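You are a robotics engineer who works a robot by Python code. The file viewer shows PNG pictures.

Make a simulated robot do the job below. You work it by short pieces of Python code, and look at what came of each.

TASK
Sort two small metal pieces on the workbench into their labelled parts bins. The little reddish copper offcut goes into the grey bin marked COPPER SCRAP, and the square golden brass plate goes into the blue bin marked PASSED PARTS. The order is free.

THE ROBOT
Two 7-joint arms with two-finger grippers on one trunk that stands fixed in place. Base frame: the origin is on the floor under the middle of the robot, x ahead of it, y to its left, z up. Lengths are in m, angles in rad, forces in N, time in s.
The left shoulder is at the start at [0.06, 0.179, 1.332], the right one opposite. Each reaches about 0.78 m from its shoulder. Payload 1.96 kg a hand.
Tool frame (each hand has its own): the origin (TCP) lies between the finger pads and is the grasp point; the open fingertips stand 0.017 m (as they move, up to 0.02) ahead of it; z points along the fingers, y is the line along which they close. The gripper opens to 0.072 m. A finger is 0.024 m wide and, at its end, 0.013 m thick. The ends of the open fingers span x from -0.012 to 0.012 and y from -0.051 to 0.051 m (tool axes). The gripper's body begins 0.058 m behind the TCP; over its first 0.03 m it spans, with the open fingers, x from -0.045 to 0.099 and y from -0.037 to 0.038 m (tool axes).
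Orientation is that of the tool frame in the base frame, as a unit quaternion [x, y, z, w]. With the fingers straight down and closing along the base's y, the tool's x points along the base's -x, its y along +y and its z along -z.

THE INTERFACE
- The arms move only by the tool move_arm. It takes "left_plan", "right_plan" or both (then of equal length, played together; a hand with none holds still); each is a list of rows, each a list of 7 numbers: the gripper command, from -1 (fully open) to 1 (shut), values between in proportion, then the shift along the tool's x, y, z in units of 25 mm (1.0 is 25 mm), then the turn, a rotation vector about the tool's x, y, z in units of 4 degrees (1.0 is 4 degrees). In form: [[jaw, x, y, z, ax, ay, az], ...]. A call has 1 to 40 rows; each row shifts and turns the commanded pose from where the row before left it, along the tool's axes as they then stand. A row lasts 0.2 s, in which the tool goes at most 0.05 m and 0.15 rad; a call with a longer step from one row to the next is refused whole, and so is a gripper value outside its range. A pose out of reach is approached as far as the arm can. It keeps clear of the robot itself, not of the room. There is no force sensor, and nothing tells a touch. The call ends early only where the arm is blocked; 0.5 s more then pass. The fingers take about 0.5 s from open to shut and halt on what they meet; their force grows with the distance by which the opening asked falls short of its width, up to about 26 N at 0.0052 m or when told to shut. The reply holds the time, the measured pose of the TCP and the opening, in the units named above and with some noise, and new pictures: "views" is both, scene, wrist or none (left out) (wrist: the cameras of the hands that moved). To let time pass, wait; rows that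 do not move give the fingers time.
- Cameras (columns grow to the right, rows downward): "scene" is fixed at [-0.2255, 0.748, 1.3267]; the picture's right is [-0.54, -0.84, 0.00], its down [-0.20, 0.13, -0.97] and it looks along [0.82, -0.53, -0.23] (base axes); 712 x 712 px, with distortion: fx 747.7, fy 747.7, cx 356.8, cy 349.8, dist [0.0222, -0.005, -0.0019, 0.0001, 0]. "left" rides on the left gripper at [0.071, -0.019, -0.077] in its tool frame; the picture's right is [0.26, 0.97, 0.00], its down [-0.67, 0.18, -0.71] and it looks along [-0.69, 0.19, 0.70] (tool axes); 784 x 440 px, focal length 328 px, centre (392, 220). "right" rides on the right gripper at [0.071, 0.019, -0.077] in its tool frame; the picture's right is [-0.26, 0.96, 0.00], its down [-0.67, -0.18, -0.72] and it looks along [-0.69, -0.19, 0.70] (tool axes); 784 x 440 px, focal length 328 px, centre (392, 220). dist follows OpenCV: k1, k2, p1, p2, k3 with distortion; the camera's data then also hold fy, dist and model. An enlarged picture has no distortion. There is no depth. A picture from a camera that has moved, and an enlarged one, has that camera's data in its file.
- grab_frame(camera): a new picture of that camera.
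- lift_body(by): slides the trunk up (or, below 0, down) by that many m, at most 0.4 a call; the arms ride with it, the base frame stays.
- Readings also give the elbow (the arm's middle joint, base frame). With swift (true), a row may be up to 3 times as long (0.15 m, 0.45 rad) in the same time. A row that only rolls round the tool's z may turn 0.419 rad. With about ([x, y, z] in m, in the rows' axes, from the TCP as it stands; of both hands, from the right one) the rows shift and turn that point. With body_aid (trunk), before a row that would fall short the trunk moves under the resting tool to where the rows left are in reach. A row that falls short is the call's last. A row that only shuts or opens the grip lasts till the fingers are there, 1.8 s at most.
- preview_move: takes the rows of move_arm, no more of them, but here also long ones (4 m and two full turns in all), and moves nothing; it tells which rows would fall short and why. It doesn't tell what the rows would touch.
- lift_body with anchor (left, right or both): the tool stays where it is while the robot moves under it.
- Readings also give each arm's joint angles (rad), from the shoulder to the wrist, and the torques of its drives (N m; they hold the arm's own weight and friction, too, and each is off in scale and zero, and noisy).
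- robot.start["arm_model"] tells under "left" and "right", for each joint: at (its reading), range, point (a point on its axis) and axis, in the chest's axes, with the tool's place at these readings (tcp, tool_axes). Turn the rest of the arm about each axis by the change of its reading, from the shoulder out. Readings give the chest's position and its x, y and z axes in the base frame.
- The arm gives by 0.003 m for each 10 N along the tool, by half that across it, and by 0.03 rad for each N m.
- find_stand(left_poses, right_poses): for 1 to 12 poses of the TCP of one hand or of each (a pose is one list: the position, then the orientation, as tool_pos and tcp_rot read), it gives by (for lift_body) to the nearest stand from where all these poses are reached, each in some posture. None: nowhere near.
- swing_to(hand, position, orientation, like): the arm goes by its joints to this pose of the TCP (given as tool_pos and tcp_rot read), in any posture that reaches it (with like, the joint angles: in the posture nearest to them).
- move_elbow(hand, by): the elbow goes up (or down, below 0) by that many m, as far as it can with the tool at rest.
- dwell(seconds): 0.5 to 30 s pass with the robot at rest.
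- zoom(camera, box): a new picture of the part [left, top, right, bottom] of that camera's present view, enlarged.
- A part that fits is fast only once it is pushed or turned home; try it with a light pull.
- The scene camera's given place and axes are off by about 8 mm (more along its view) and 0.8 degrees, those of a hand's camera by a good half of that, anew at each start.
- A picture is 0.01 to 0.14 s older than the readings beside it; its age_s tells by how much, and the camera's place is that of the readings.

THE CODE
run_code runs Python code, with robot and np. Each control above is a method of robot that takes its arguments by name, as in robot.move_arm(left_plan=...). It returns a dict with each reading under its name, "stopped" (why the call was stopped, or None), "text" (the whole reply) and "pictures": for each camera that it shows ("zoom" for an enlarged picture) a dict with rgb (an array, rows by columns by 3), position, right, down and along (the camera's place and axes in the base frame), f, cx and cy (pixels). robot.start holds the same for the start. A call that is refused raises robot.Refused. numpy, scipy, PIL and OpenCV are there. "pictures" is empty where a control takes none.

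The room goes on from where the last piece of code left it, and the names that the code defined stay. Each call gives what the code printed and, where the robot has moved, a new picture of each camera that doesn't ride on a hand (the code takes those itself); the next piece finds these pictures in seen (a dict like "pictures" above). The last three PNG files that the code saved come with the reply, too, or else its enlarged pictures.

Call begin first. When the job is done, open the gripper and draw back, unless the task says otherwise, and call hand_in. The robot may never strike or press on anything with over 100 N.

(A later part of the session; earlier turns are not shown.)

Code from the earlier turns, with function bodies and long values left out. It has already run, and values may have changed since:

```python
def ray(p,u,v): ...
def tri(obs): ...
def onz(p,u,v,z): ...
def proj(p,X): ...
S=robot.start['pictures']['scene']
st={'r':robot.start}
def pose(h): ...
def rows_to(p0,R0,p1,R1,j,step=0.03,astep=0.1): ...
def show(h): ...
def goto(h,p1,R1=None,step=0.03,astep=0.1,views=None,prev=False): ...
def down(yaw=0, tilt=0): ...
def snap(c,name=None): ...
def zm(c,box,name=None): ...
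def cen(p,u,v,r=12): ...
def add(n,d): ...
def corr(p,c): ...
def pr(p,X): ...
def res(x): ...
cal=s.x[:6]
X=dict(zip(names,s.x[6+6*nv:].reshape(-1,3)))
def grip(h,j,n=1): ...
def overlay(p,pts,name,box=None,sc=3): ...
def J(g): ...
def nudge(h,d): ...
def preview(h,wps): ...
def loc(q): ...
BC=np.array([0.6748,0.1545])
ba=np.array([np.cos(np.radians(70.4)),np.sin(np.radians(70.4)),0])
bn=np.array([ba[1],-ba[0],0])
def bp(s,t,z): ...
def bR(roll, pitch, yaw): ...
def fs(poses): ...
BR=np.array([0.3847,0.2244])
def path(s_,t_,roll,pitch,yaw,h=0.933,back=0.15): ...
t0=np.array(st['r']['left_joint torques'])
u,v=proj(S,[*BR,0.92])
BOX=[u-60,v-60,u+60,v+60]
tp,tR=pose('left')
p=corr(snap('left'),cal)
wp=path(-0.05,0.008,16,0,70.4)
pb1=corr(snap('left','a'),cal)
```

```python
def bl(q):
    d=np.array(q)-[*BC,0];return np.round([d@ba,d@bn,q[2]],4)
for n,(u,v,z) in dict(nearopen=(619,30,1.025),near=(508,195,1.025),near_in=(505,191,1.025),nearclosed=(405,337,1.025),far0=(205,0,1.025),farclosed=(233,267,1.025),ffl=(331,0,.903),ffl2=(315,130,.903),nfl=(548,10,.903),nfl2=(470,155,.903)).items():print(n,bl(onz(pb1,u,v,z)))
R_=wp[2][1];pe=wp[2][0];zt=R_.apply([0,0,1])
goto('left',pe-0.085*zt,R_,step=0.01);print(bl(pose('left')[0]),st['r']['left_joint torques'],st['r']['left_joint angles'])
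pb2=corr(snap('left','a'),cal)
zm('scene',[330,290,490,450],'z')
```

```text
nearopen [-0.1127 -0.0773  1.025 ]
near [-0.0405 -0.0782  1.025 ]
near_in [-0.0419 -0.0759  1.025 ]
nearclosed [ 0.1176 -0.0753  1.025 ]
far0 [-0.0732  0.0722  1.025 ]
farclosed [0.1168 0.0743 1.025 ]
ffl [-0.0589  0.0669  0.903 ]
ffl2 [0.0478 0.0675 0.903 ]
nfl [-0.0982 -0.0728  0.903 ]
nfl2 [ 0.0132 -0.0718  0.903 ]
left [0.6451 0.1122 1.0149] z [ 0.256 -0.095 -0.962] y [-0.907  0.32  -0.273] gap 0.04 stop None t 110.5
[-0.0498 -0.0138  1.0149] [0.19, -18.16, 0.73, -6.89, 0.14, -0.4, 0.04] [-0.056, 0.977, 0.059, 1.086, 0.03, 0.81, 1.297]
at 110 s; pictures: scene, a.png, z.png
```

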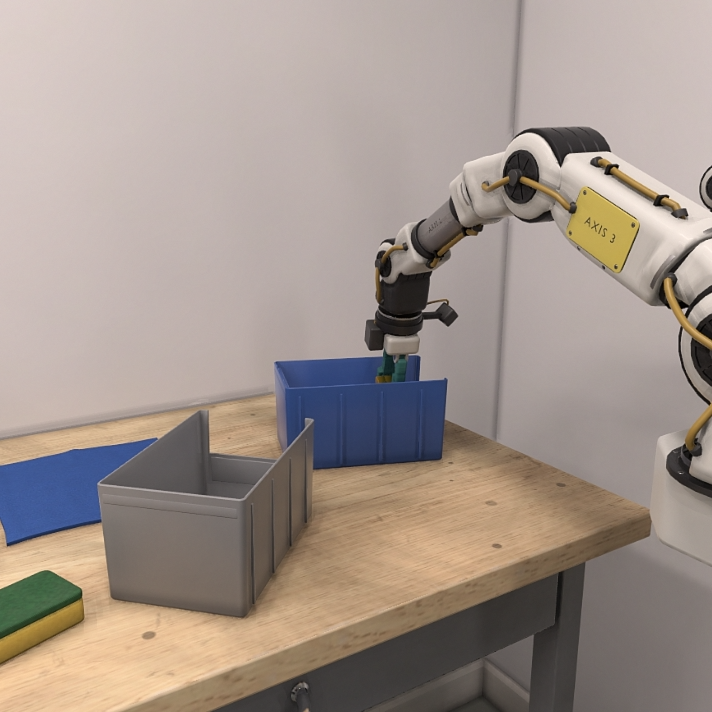

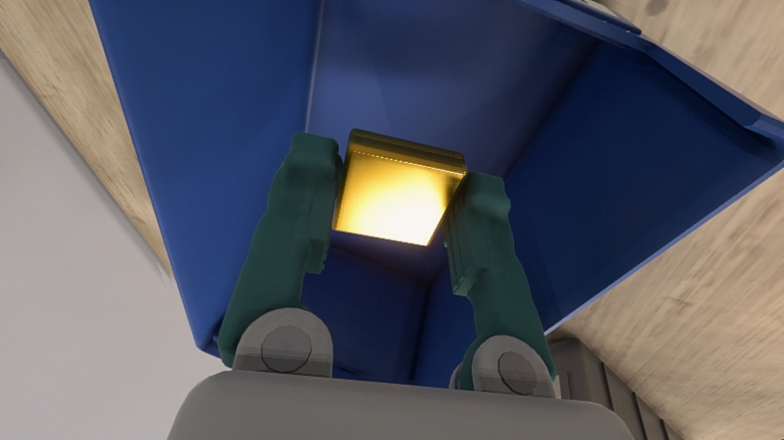

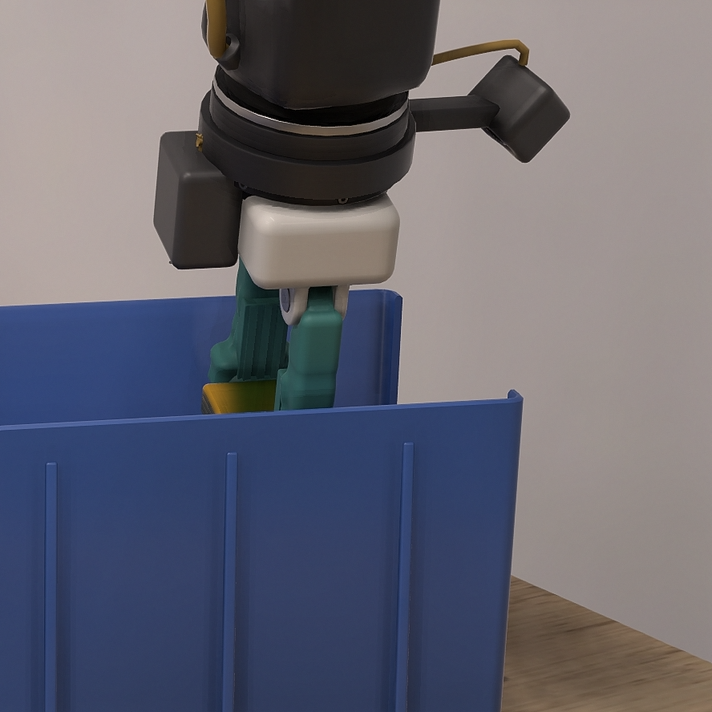

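```python
pe=bp(-0.05,0.005,0.935)
goto('left',pe-0.035*zt,R_,step=0.008);print(bl(pose('left')[0]),st['r']['left_joint torques'],st['r']['left_joint angles'])
if st['r']['stopped'] is None:
    goto('left',pe-0.004*zt,R_,step=0.005);print(bl(pose('left')[0]),st['r']['left_joint torques'],st['r']['left_joint angles'])
pb3=corr(snap('left','a'),cal)
zm('scene',[330,290,490,450],'z')
```

```text
left [0.6524 0.1111 0.9695] z [ 0.256 -0.095 -0.962] y [-0.907  0.32  -0.273] gap 0.04 stop None t 112.1
[-0.0484 -0.0065  0.9695] [0.4, -18.83, 0.58, -6.49, 0.14, -0.43, 0.04] [-0.066, 1.11, 0.054, 1.0, 0.033, 0.764, 1.295]
left [0.6624 0.1053 0.9385] z [ 0.261 -0.085 -0.962] y [-0.906  0.323 -0.274] gap 0.04 stop None t 114.0
[-0.0505  0.0048  0.9385] [-0.03, -19.09, 0.46, -6.73, 0.13, -0.46, 0.03] [-0.084, 1.234, 0.044, 0.866, 0.028, 0.77, 1.304]
at 114 s; pictures: scene, a.png, z.png
```

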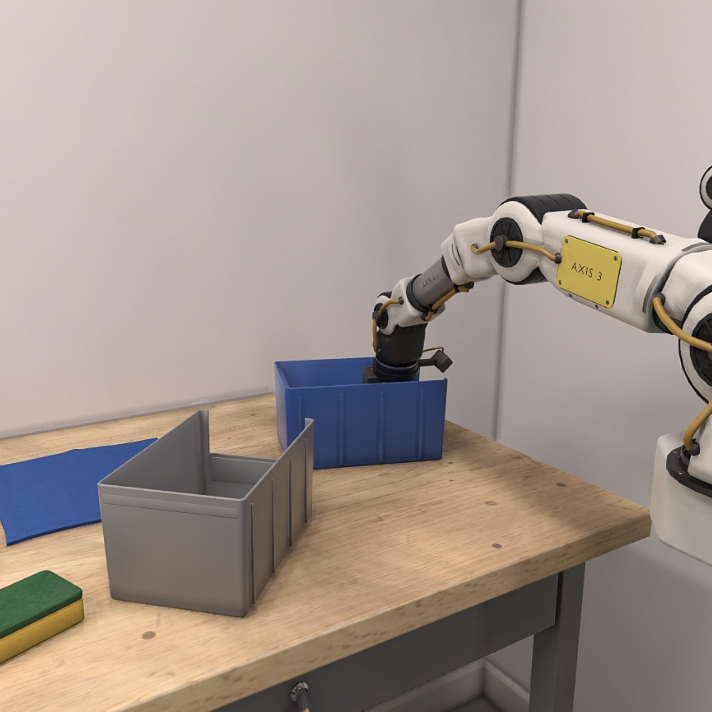

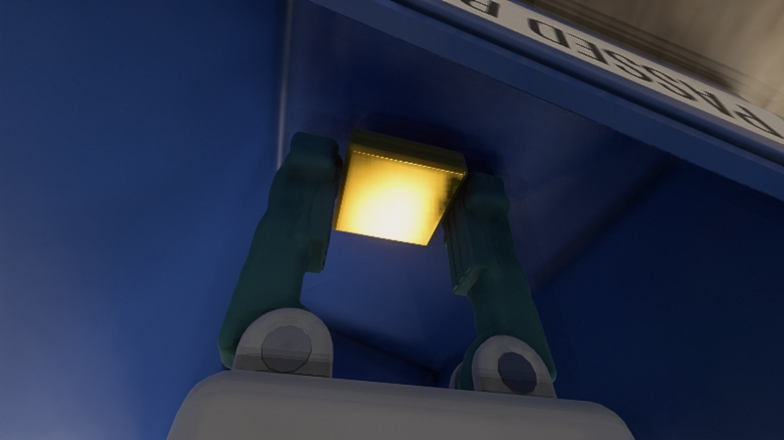

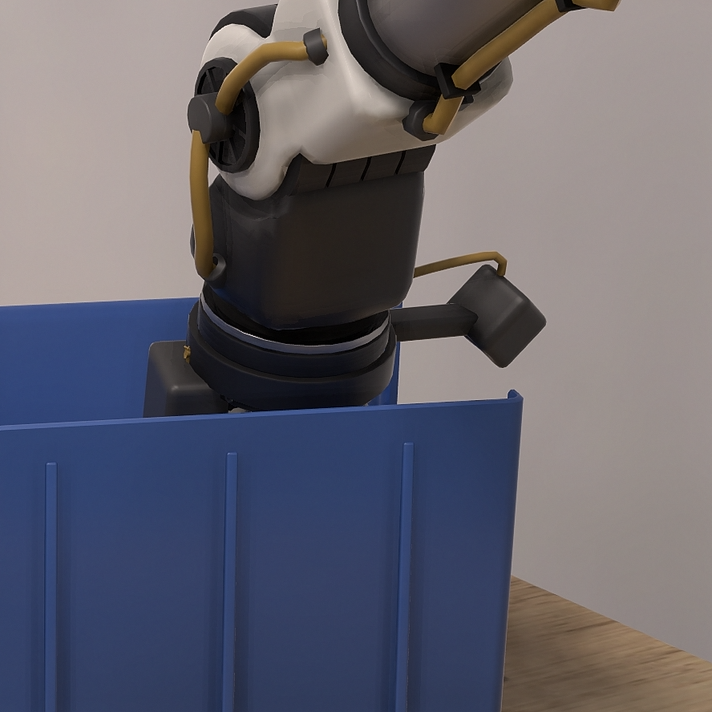

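```python
R2=bR(9,0,70.4);pe2=bp(-0.05,-0.002,0.936)
preview('left',[(pe2,R2),(pe2-[0,0,0.007],R2)])
goto('left',pe2,R2,step=0.003,astep=0.02);print(bl(pose('left')[0]),st['r']['left_joint torques'],st['r']['left_joint angles'])
for i in range(4):
    if st['r']['left_tool_pos'][2]<0.9315:break
    nudge('left',[0,0,-0.0018])
pb3=corr(snap('left','a'),cal)
zm('scene',[330,290,490,450],'z')
```

```text
2 every row is in reach
left [0.6556 0.1088 0.9374] z [ 0.16  -0.053 -0.986] y [-0.928  0.331 -0.168] gap 0.04 stop None t 116.2
[-0.0495 -0.0028  0.9374] [0.23, -19.13, 0.73, -6.88, 0.15, -0.2, -0.02] [-0.096, 1.306, 0.024, 0.721, 0.017, 0.946, 1.321]
[0.6549, 0.1093, 0.933] [0.23, -18.77, 0.49, -7.28, 0.11, -0.22, 0.02] None 0.04
[0.6571, 0.1089, 0.9311] [0.02, -18.94, 0.39, -7.15, 0.14, -0.32, 0.04] None 0.04
at 117 s; pictures: scene, a.png, z.png
```

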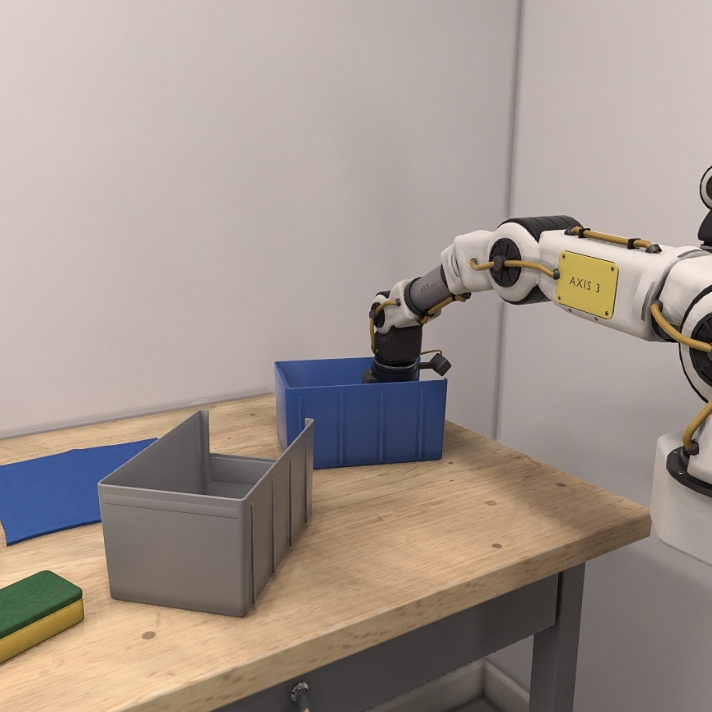

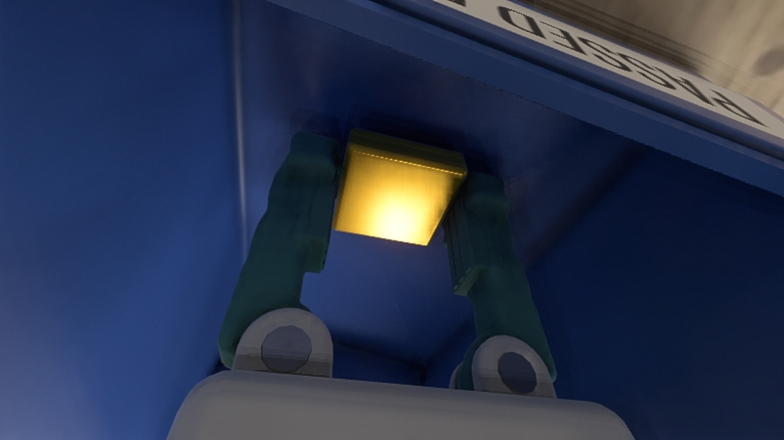

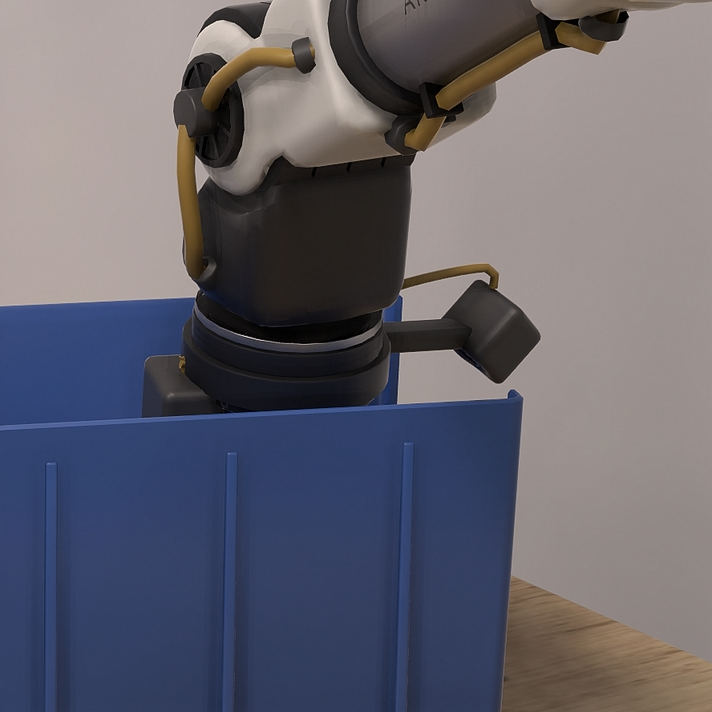

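```python
grip('left',J(0.049),4)
snap('left','a')
goto('left',bp(-0.05,-0.004,0.962),bR(13,0,70.4),step=0.005,astep=0.02)
snap('left','b')
if st['r']['stopped'] is None:
    goto('left',bp(-0.05,-0.012,1.015),R_,step=0.01)
    goto('left',bp(-0.05,-0.03,1.08),bR(18,0,70.4),step=0.012)
pb4=corr(snap('left','c'),cal)
```

```text
left [0.657  0.1093 0.9315] z [ 0.16  -0.053 -0.986] y [-0.929  0.33  -0.168] gap 0.0492 stop None t 118.6
left [0.6538 0.1089 0.9621] z [ 0.213 -0.078 -0.974] y [-0.917  0.328 -0.227] gap 0.0492 stop None t 120.4
left [0.6452 0.1117 1.0151] z [ 0.257 -0.097 -0.961] y [-0.905  0.324 -0.275] gap 0.0492 stop None t 122.0
left [0.6287 0.118  1.0797] z [ 0.292 -0.1   -0.951] y [-0.894  0.325 -0.308] gap 0.0492 stop None t 123.6
at 124 s; pictures: scene, a.png, b.png, c.png
```

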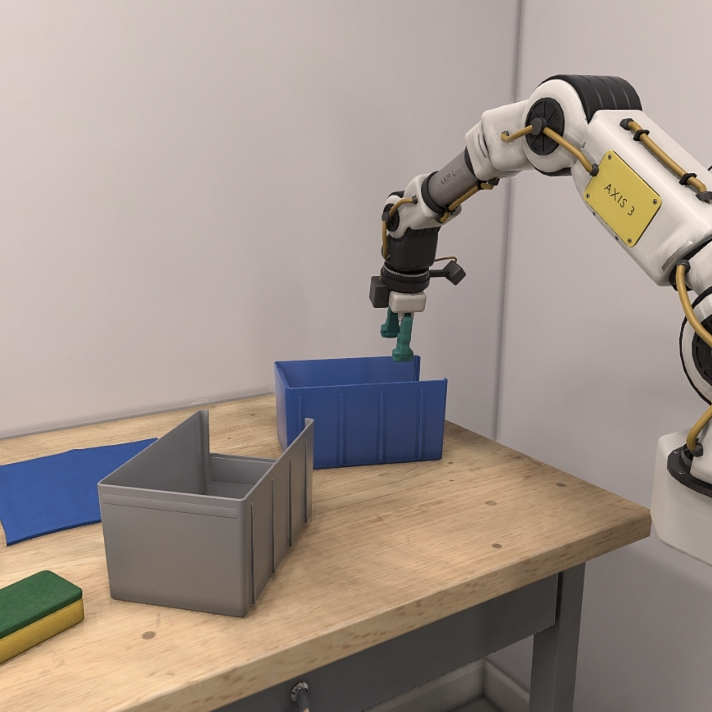

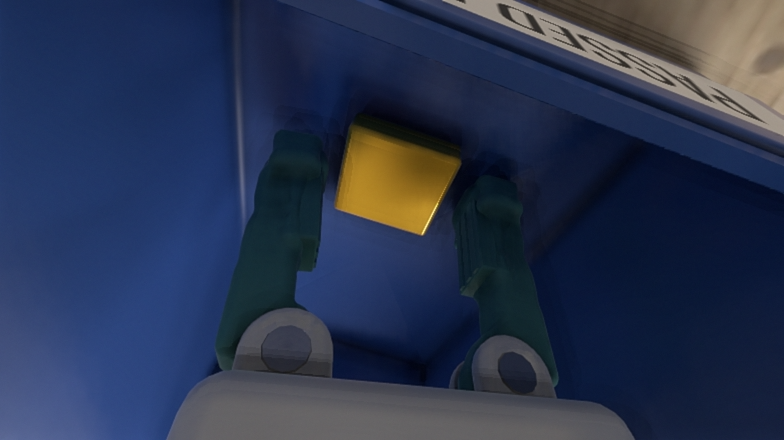

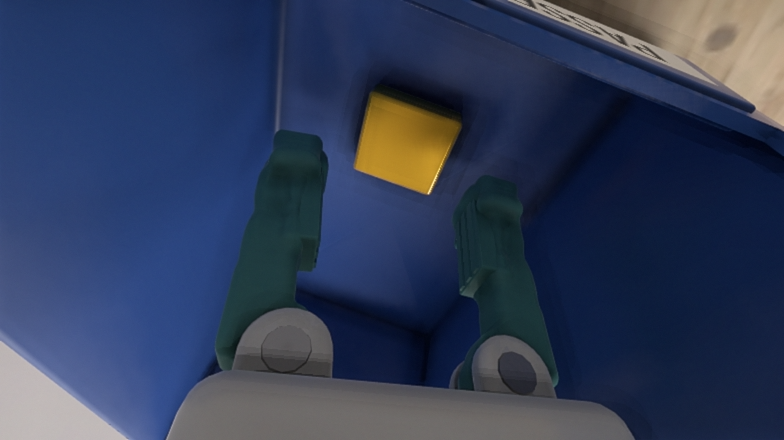

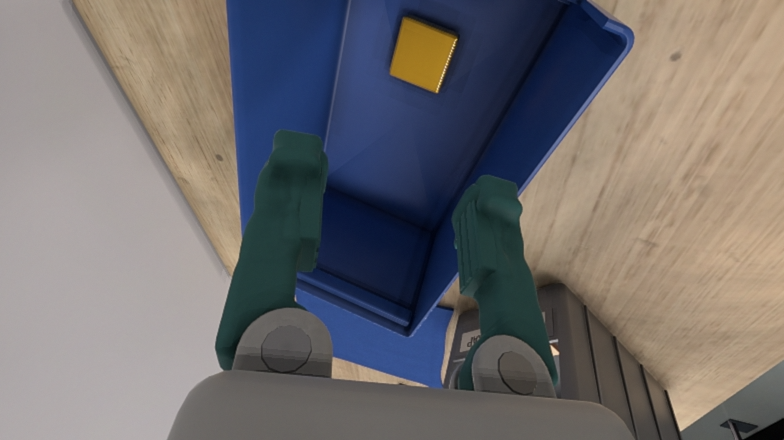

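```python
goto('left',[0.48,0.18,1.10],bR(18,0,20),step=0.025)
grip('left',-1.0,2)
st['r']=robot.lift_body(by=0.14);show('left')
goto('left',[0.42,0.42,1.20],down(-20),step=0.03)
snap('left','a')
goto('left',[0.32,0.32,1.21],down(0),step=0.03)
st['r']=robot.dwell(seconds=1);snap('left','b');print(st['r']['text'])
```

```text
left [0.4823 0.1779 1.1011] z [ 0.287 -0.103 -0.952] y [-0.318  0.928 -0.196] gap 0.0492 stop None t 126.0
left [0.4819 0.1778 1.1011] z [ 0.287 -0.103 -0.952] y [-0.318  0.928 -0.196] gap 0.0719 stop None t 127.0
left [0.4805 0.1767 1.2402] z [ 0.287 -0.103 -0.952] y [-0.318  0.928 -0.196] gap 0.0719 stop None t 129.4
left [0.422  0.4205 1.2003] z [ 0.003  0.004 -1.   ] y [0.344 0.939 0.004] gap 0.0719 stop None t 132.5
left [0.3195 0.3203 1.2096] z [ 0.006 -0.002 -1.   ] y [-0.002  1.    -0.002] gap 0.0719 stop None t 134.1
clock: 135.1
left_tool_pos: [0.3193, 0.32, 1.2099]
left_tcp_rot: [-0.001, 1.0, -0.001, 0.003]
left_finger_gap: 0.0719
left_joint angles: [0.731, 0.054, 0.232, 2.311, -0.012, 0.773, -0.49]
left_joint torques: [0.17, -7.08, 0.36, -5.29, 0.05, 0.02, 0.03]
left_elbow: [0.1018, 0.2056, 1.5984]
right_tool_pos: [0.3186, -0.1706, 1.2512]
right_tcp_rot: [0.0, 1.0, 0.0, -0.001]
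right_finger_gap: 0.0718
right_joint angles: [-0.311, -0.175, -0.271, 2.393, -0.059, 0.918, 0.08]
right_joint torques: [0.88, -5.84, 0.15, -5.19, 0.04, 0.01, 0.04]
right_elbow: [0.0492, -0.191, 1.6026]
trunk travel left (down, up): [-0.877, 0.113]
chest position: [0.0006, 0.0007, 1.3294]
chest axes: [[1.0, 0.0, -0.0008], [0.0, 1.0, -0.0003], [0.0008, 0.0003, 1.0]]
at 135 s; pictures: scene, a.png, b.png
```

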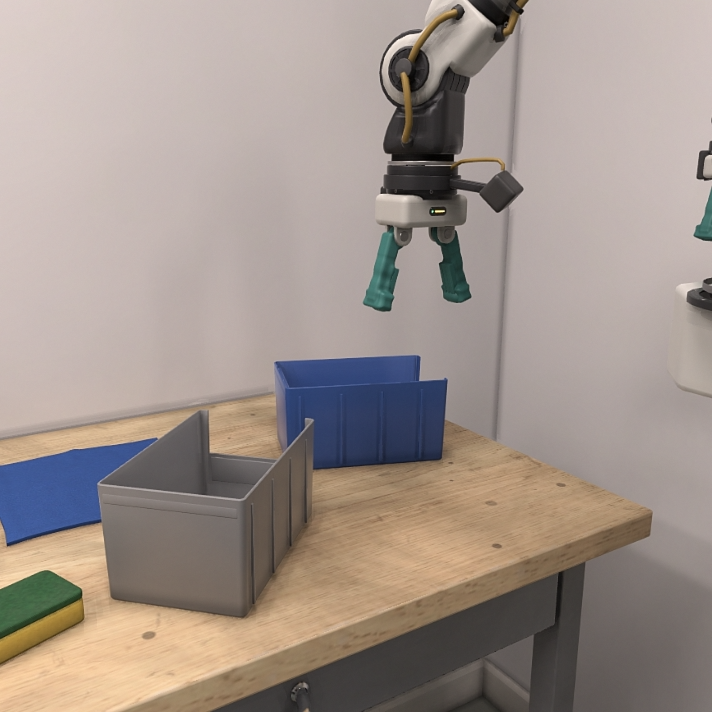

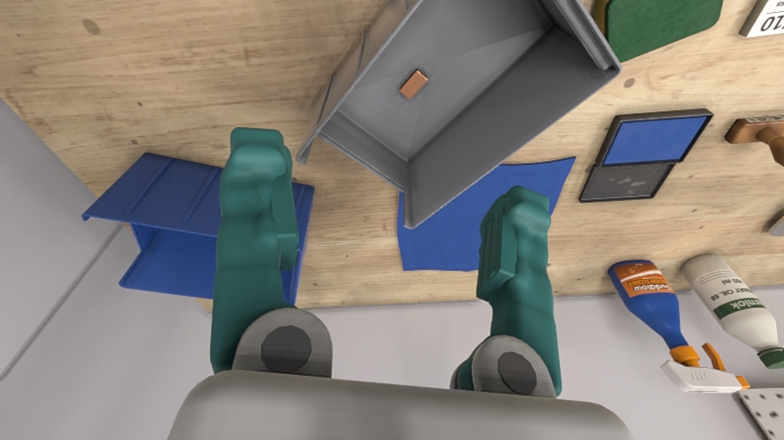

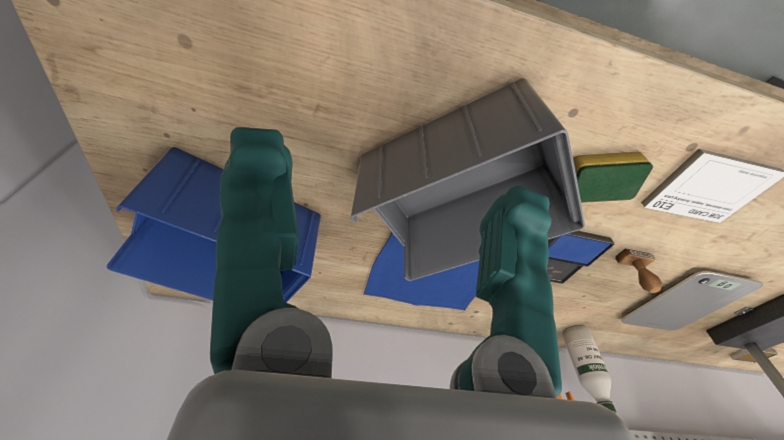

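Request:
hand_in()

```text
Handed in.
```

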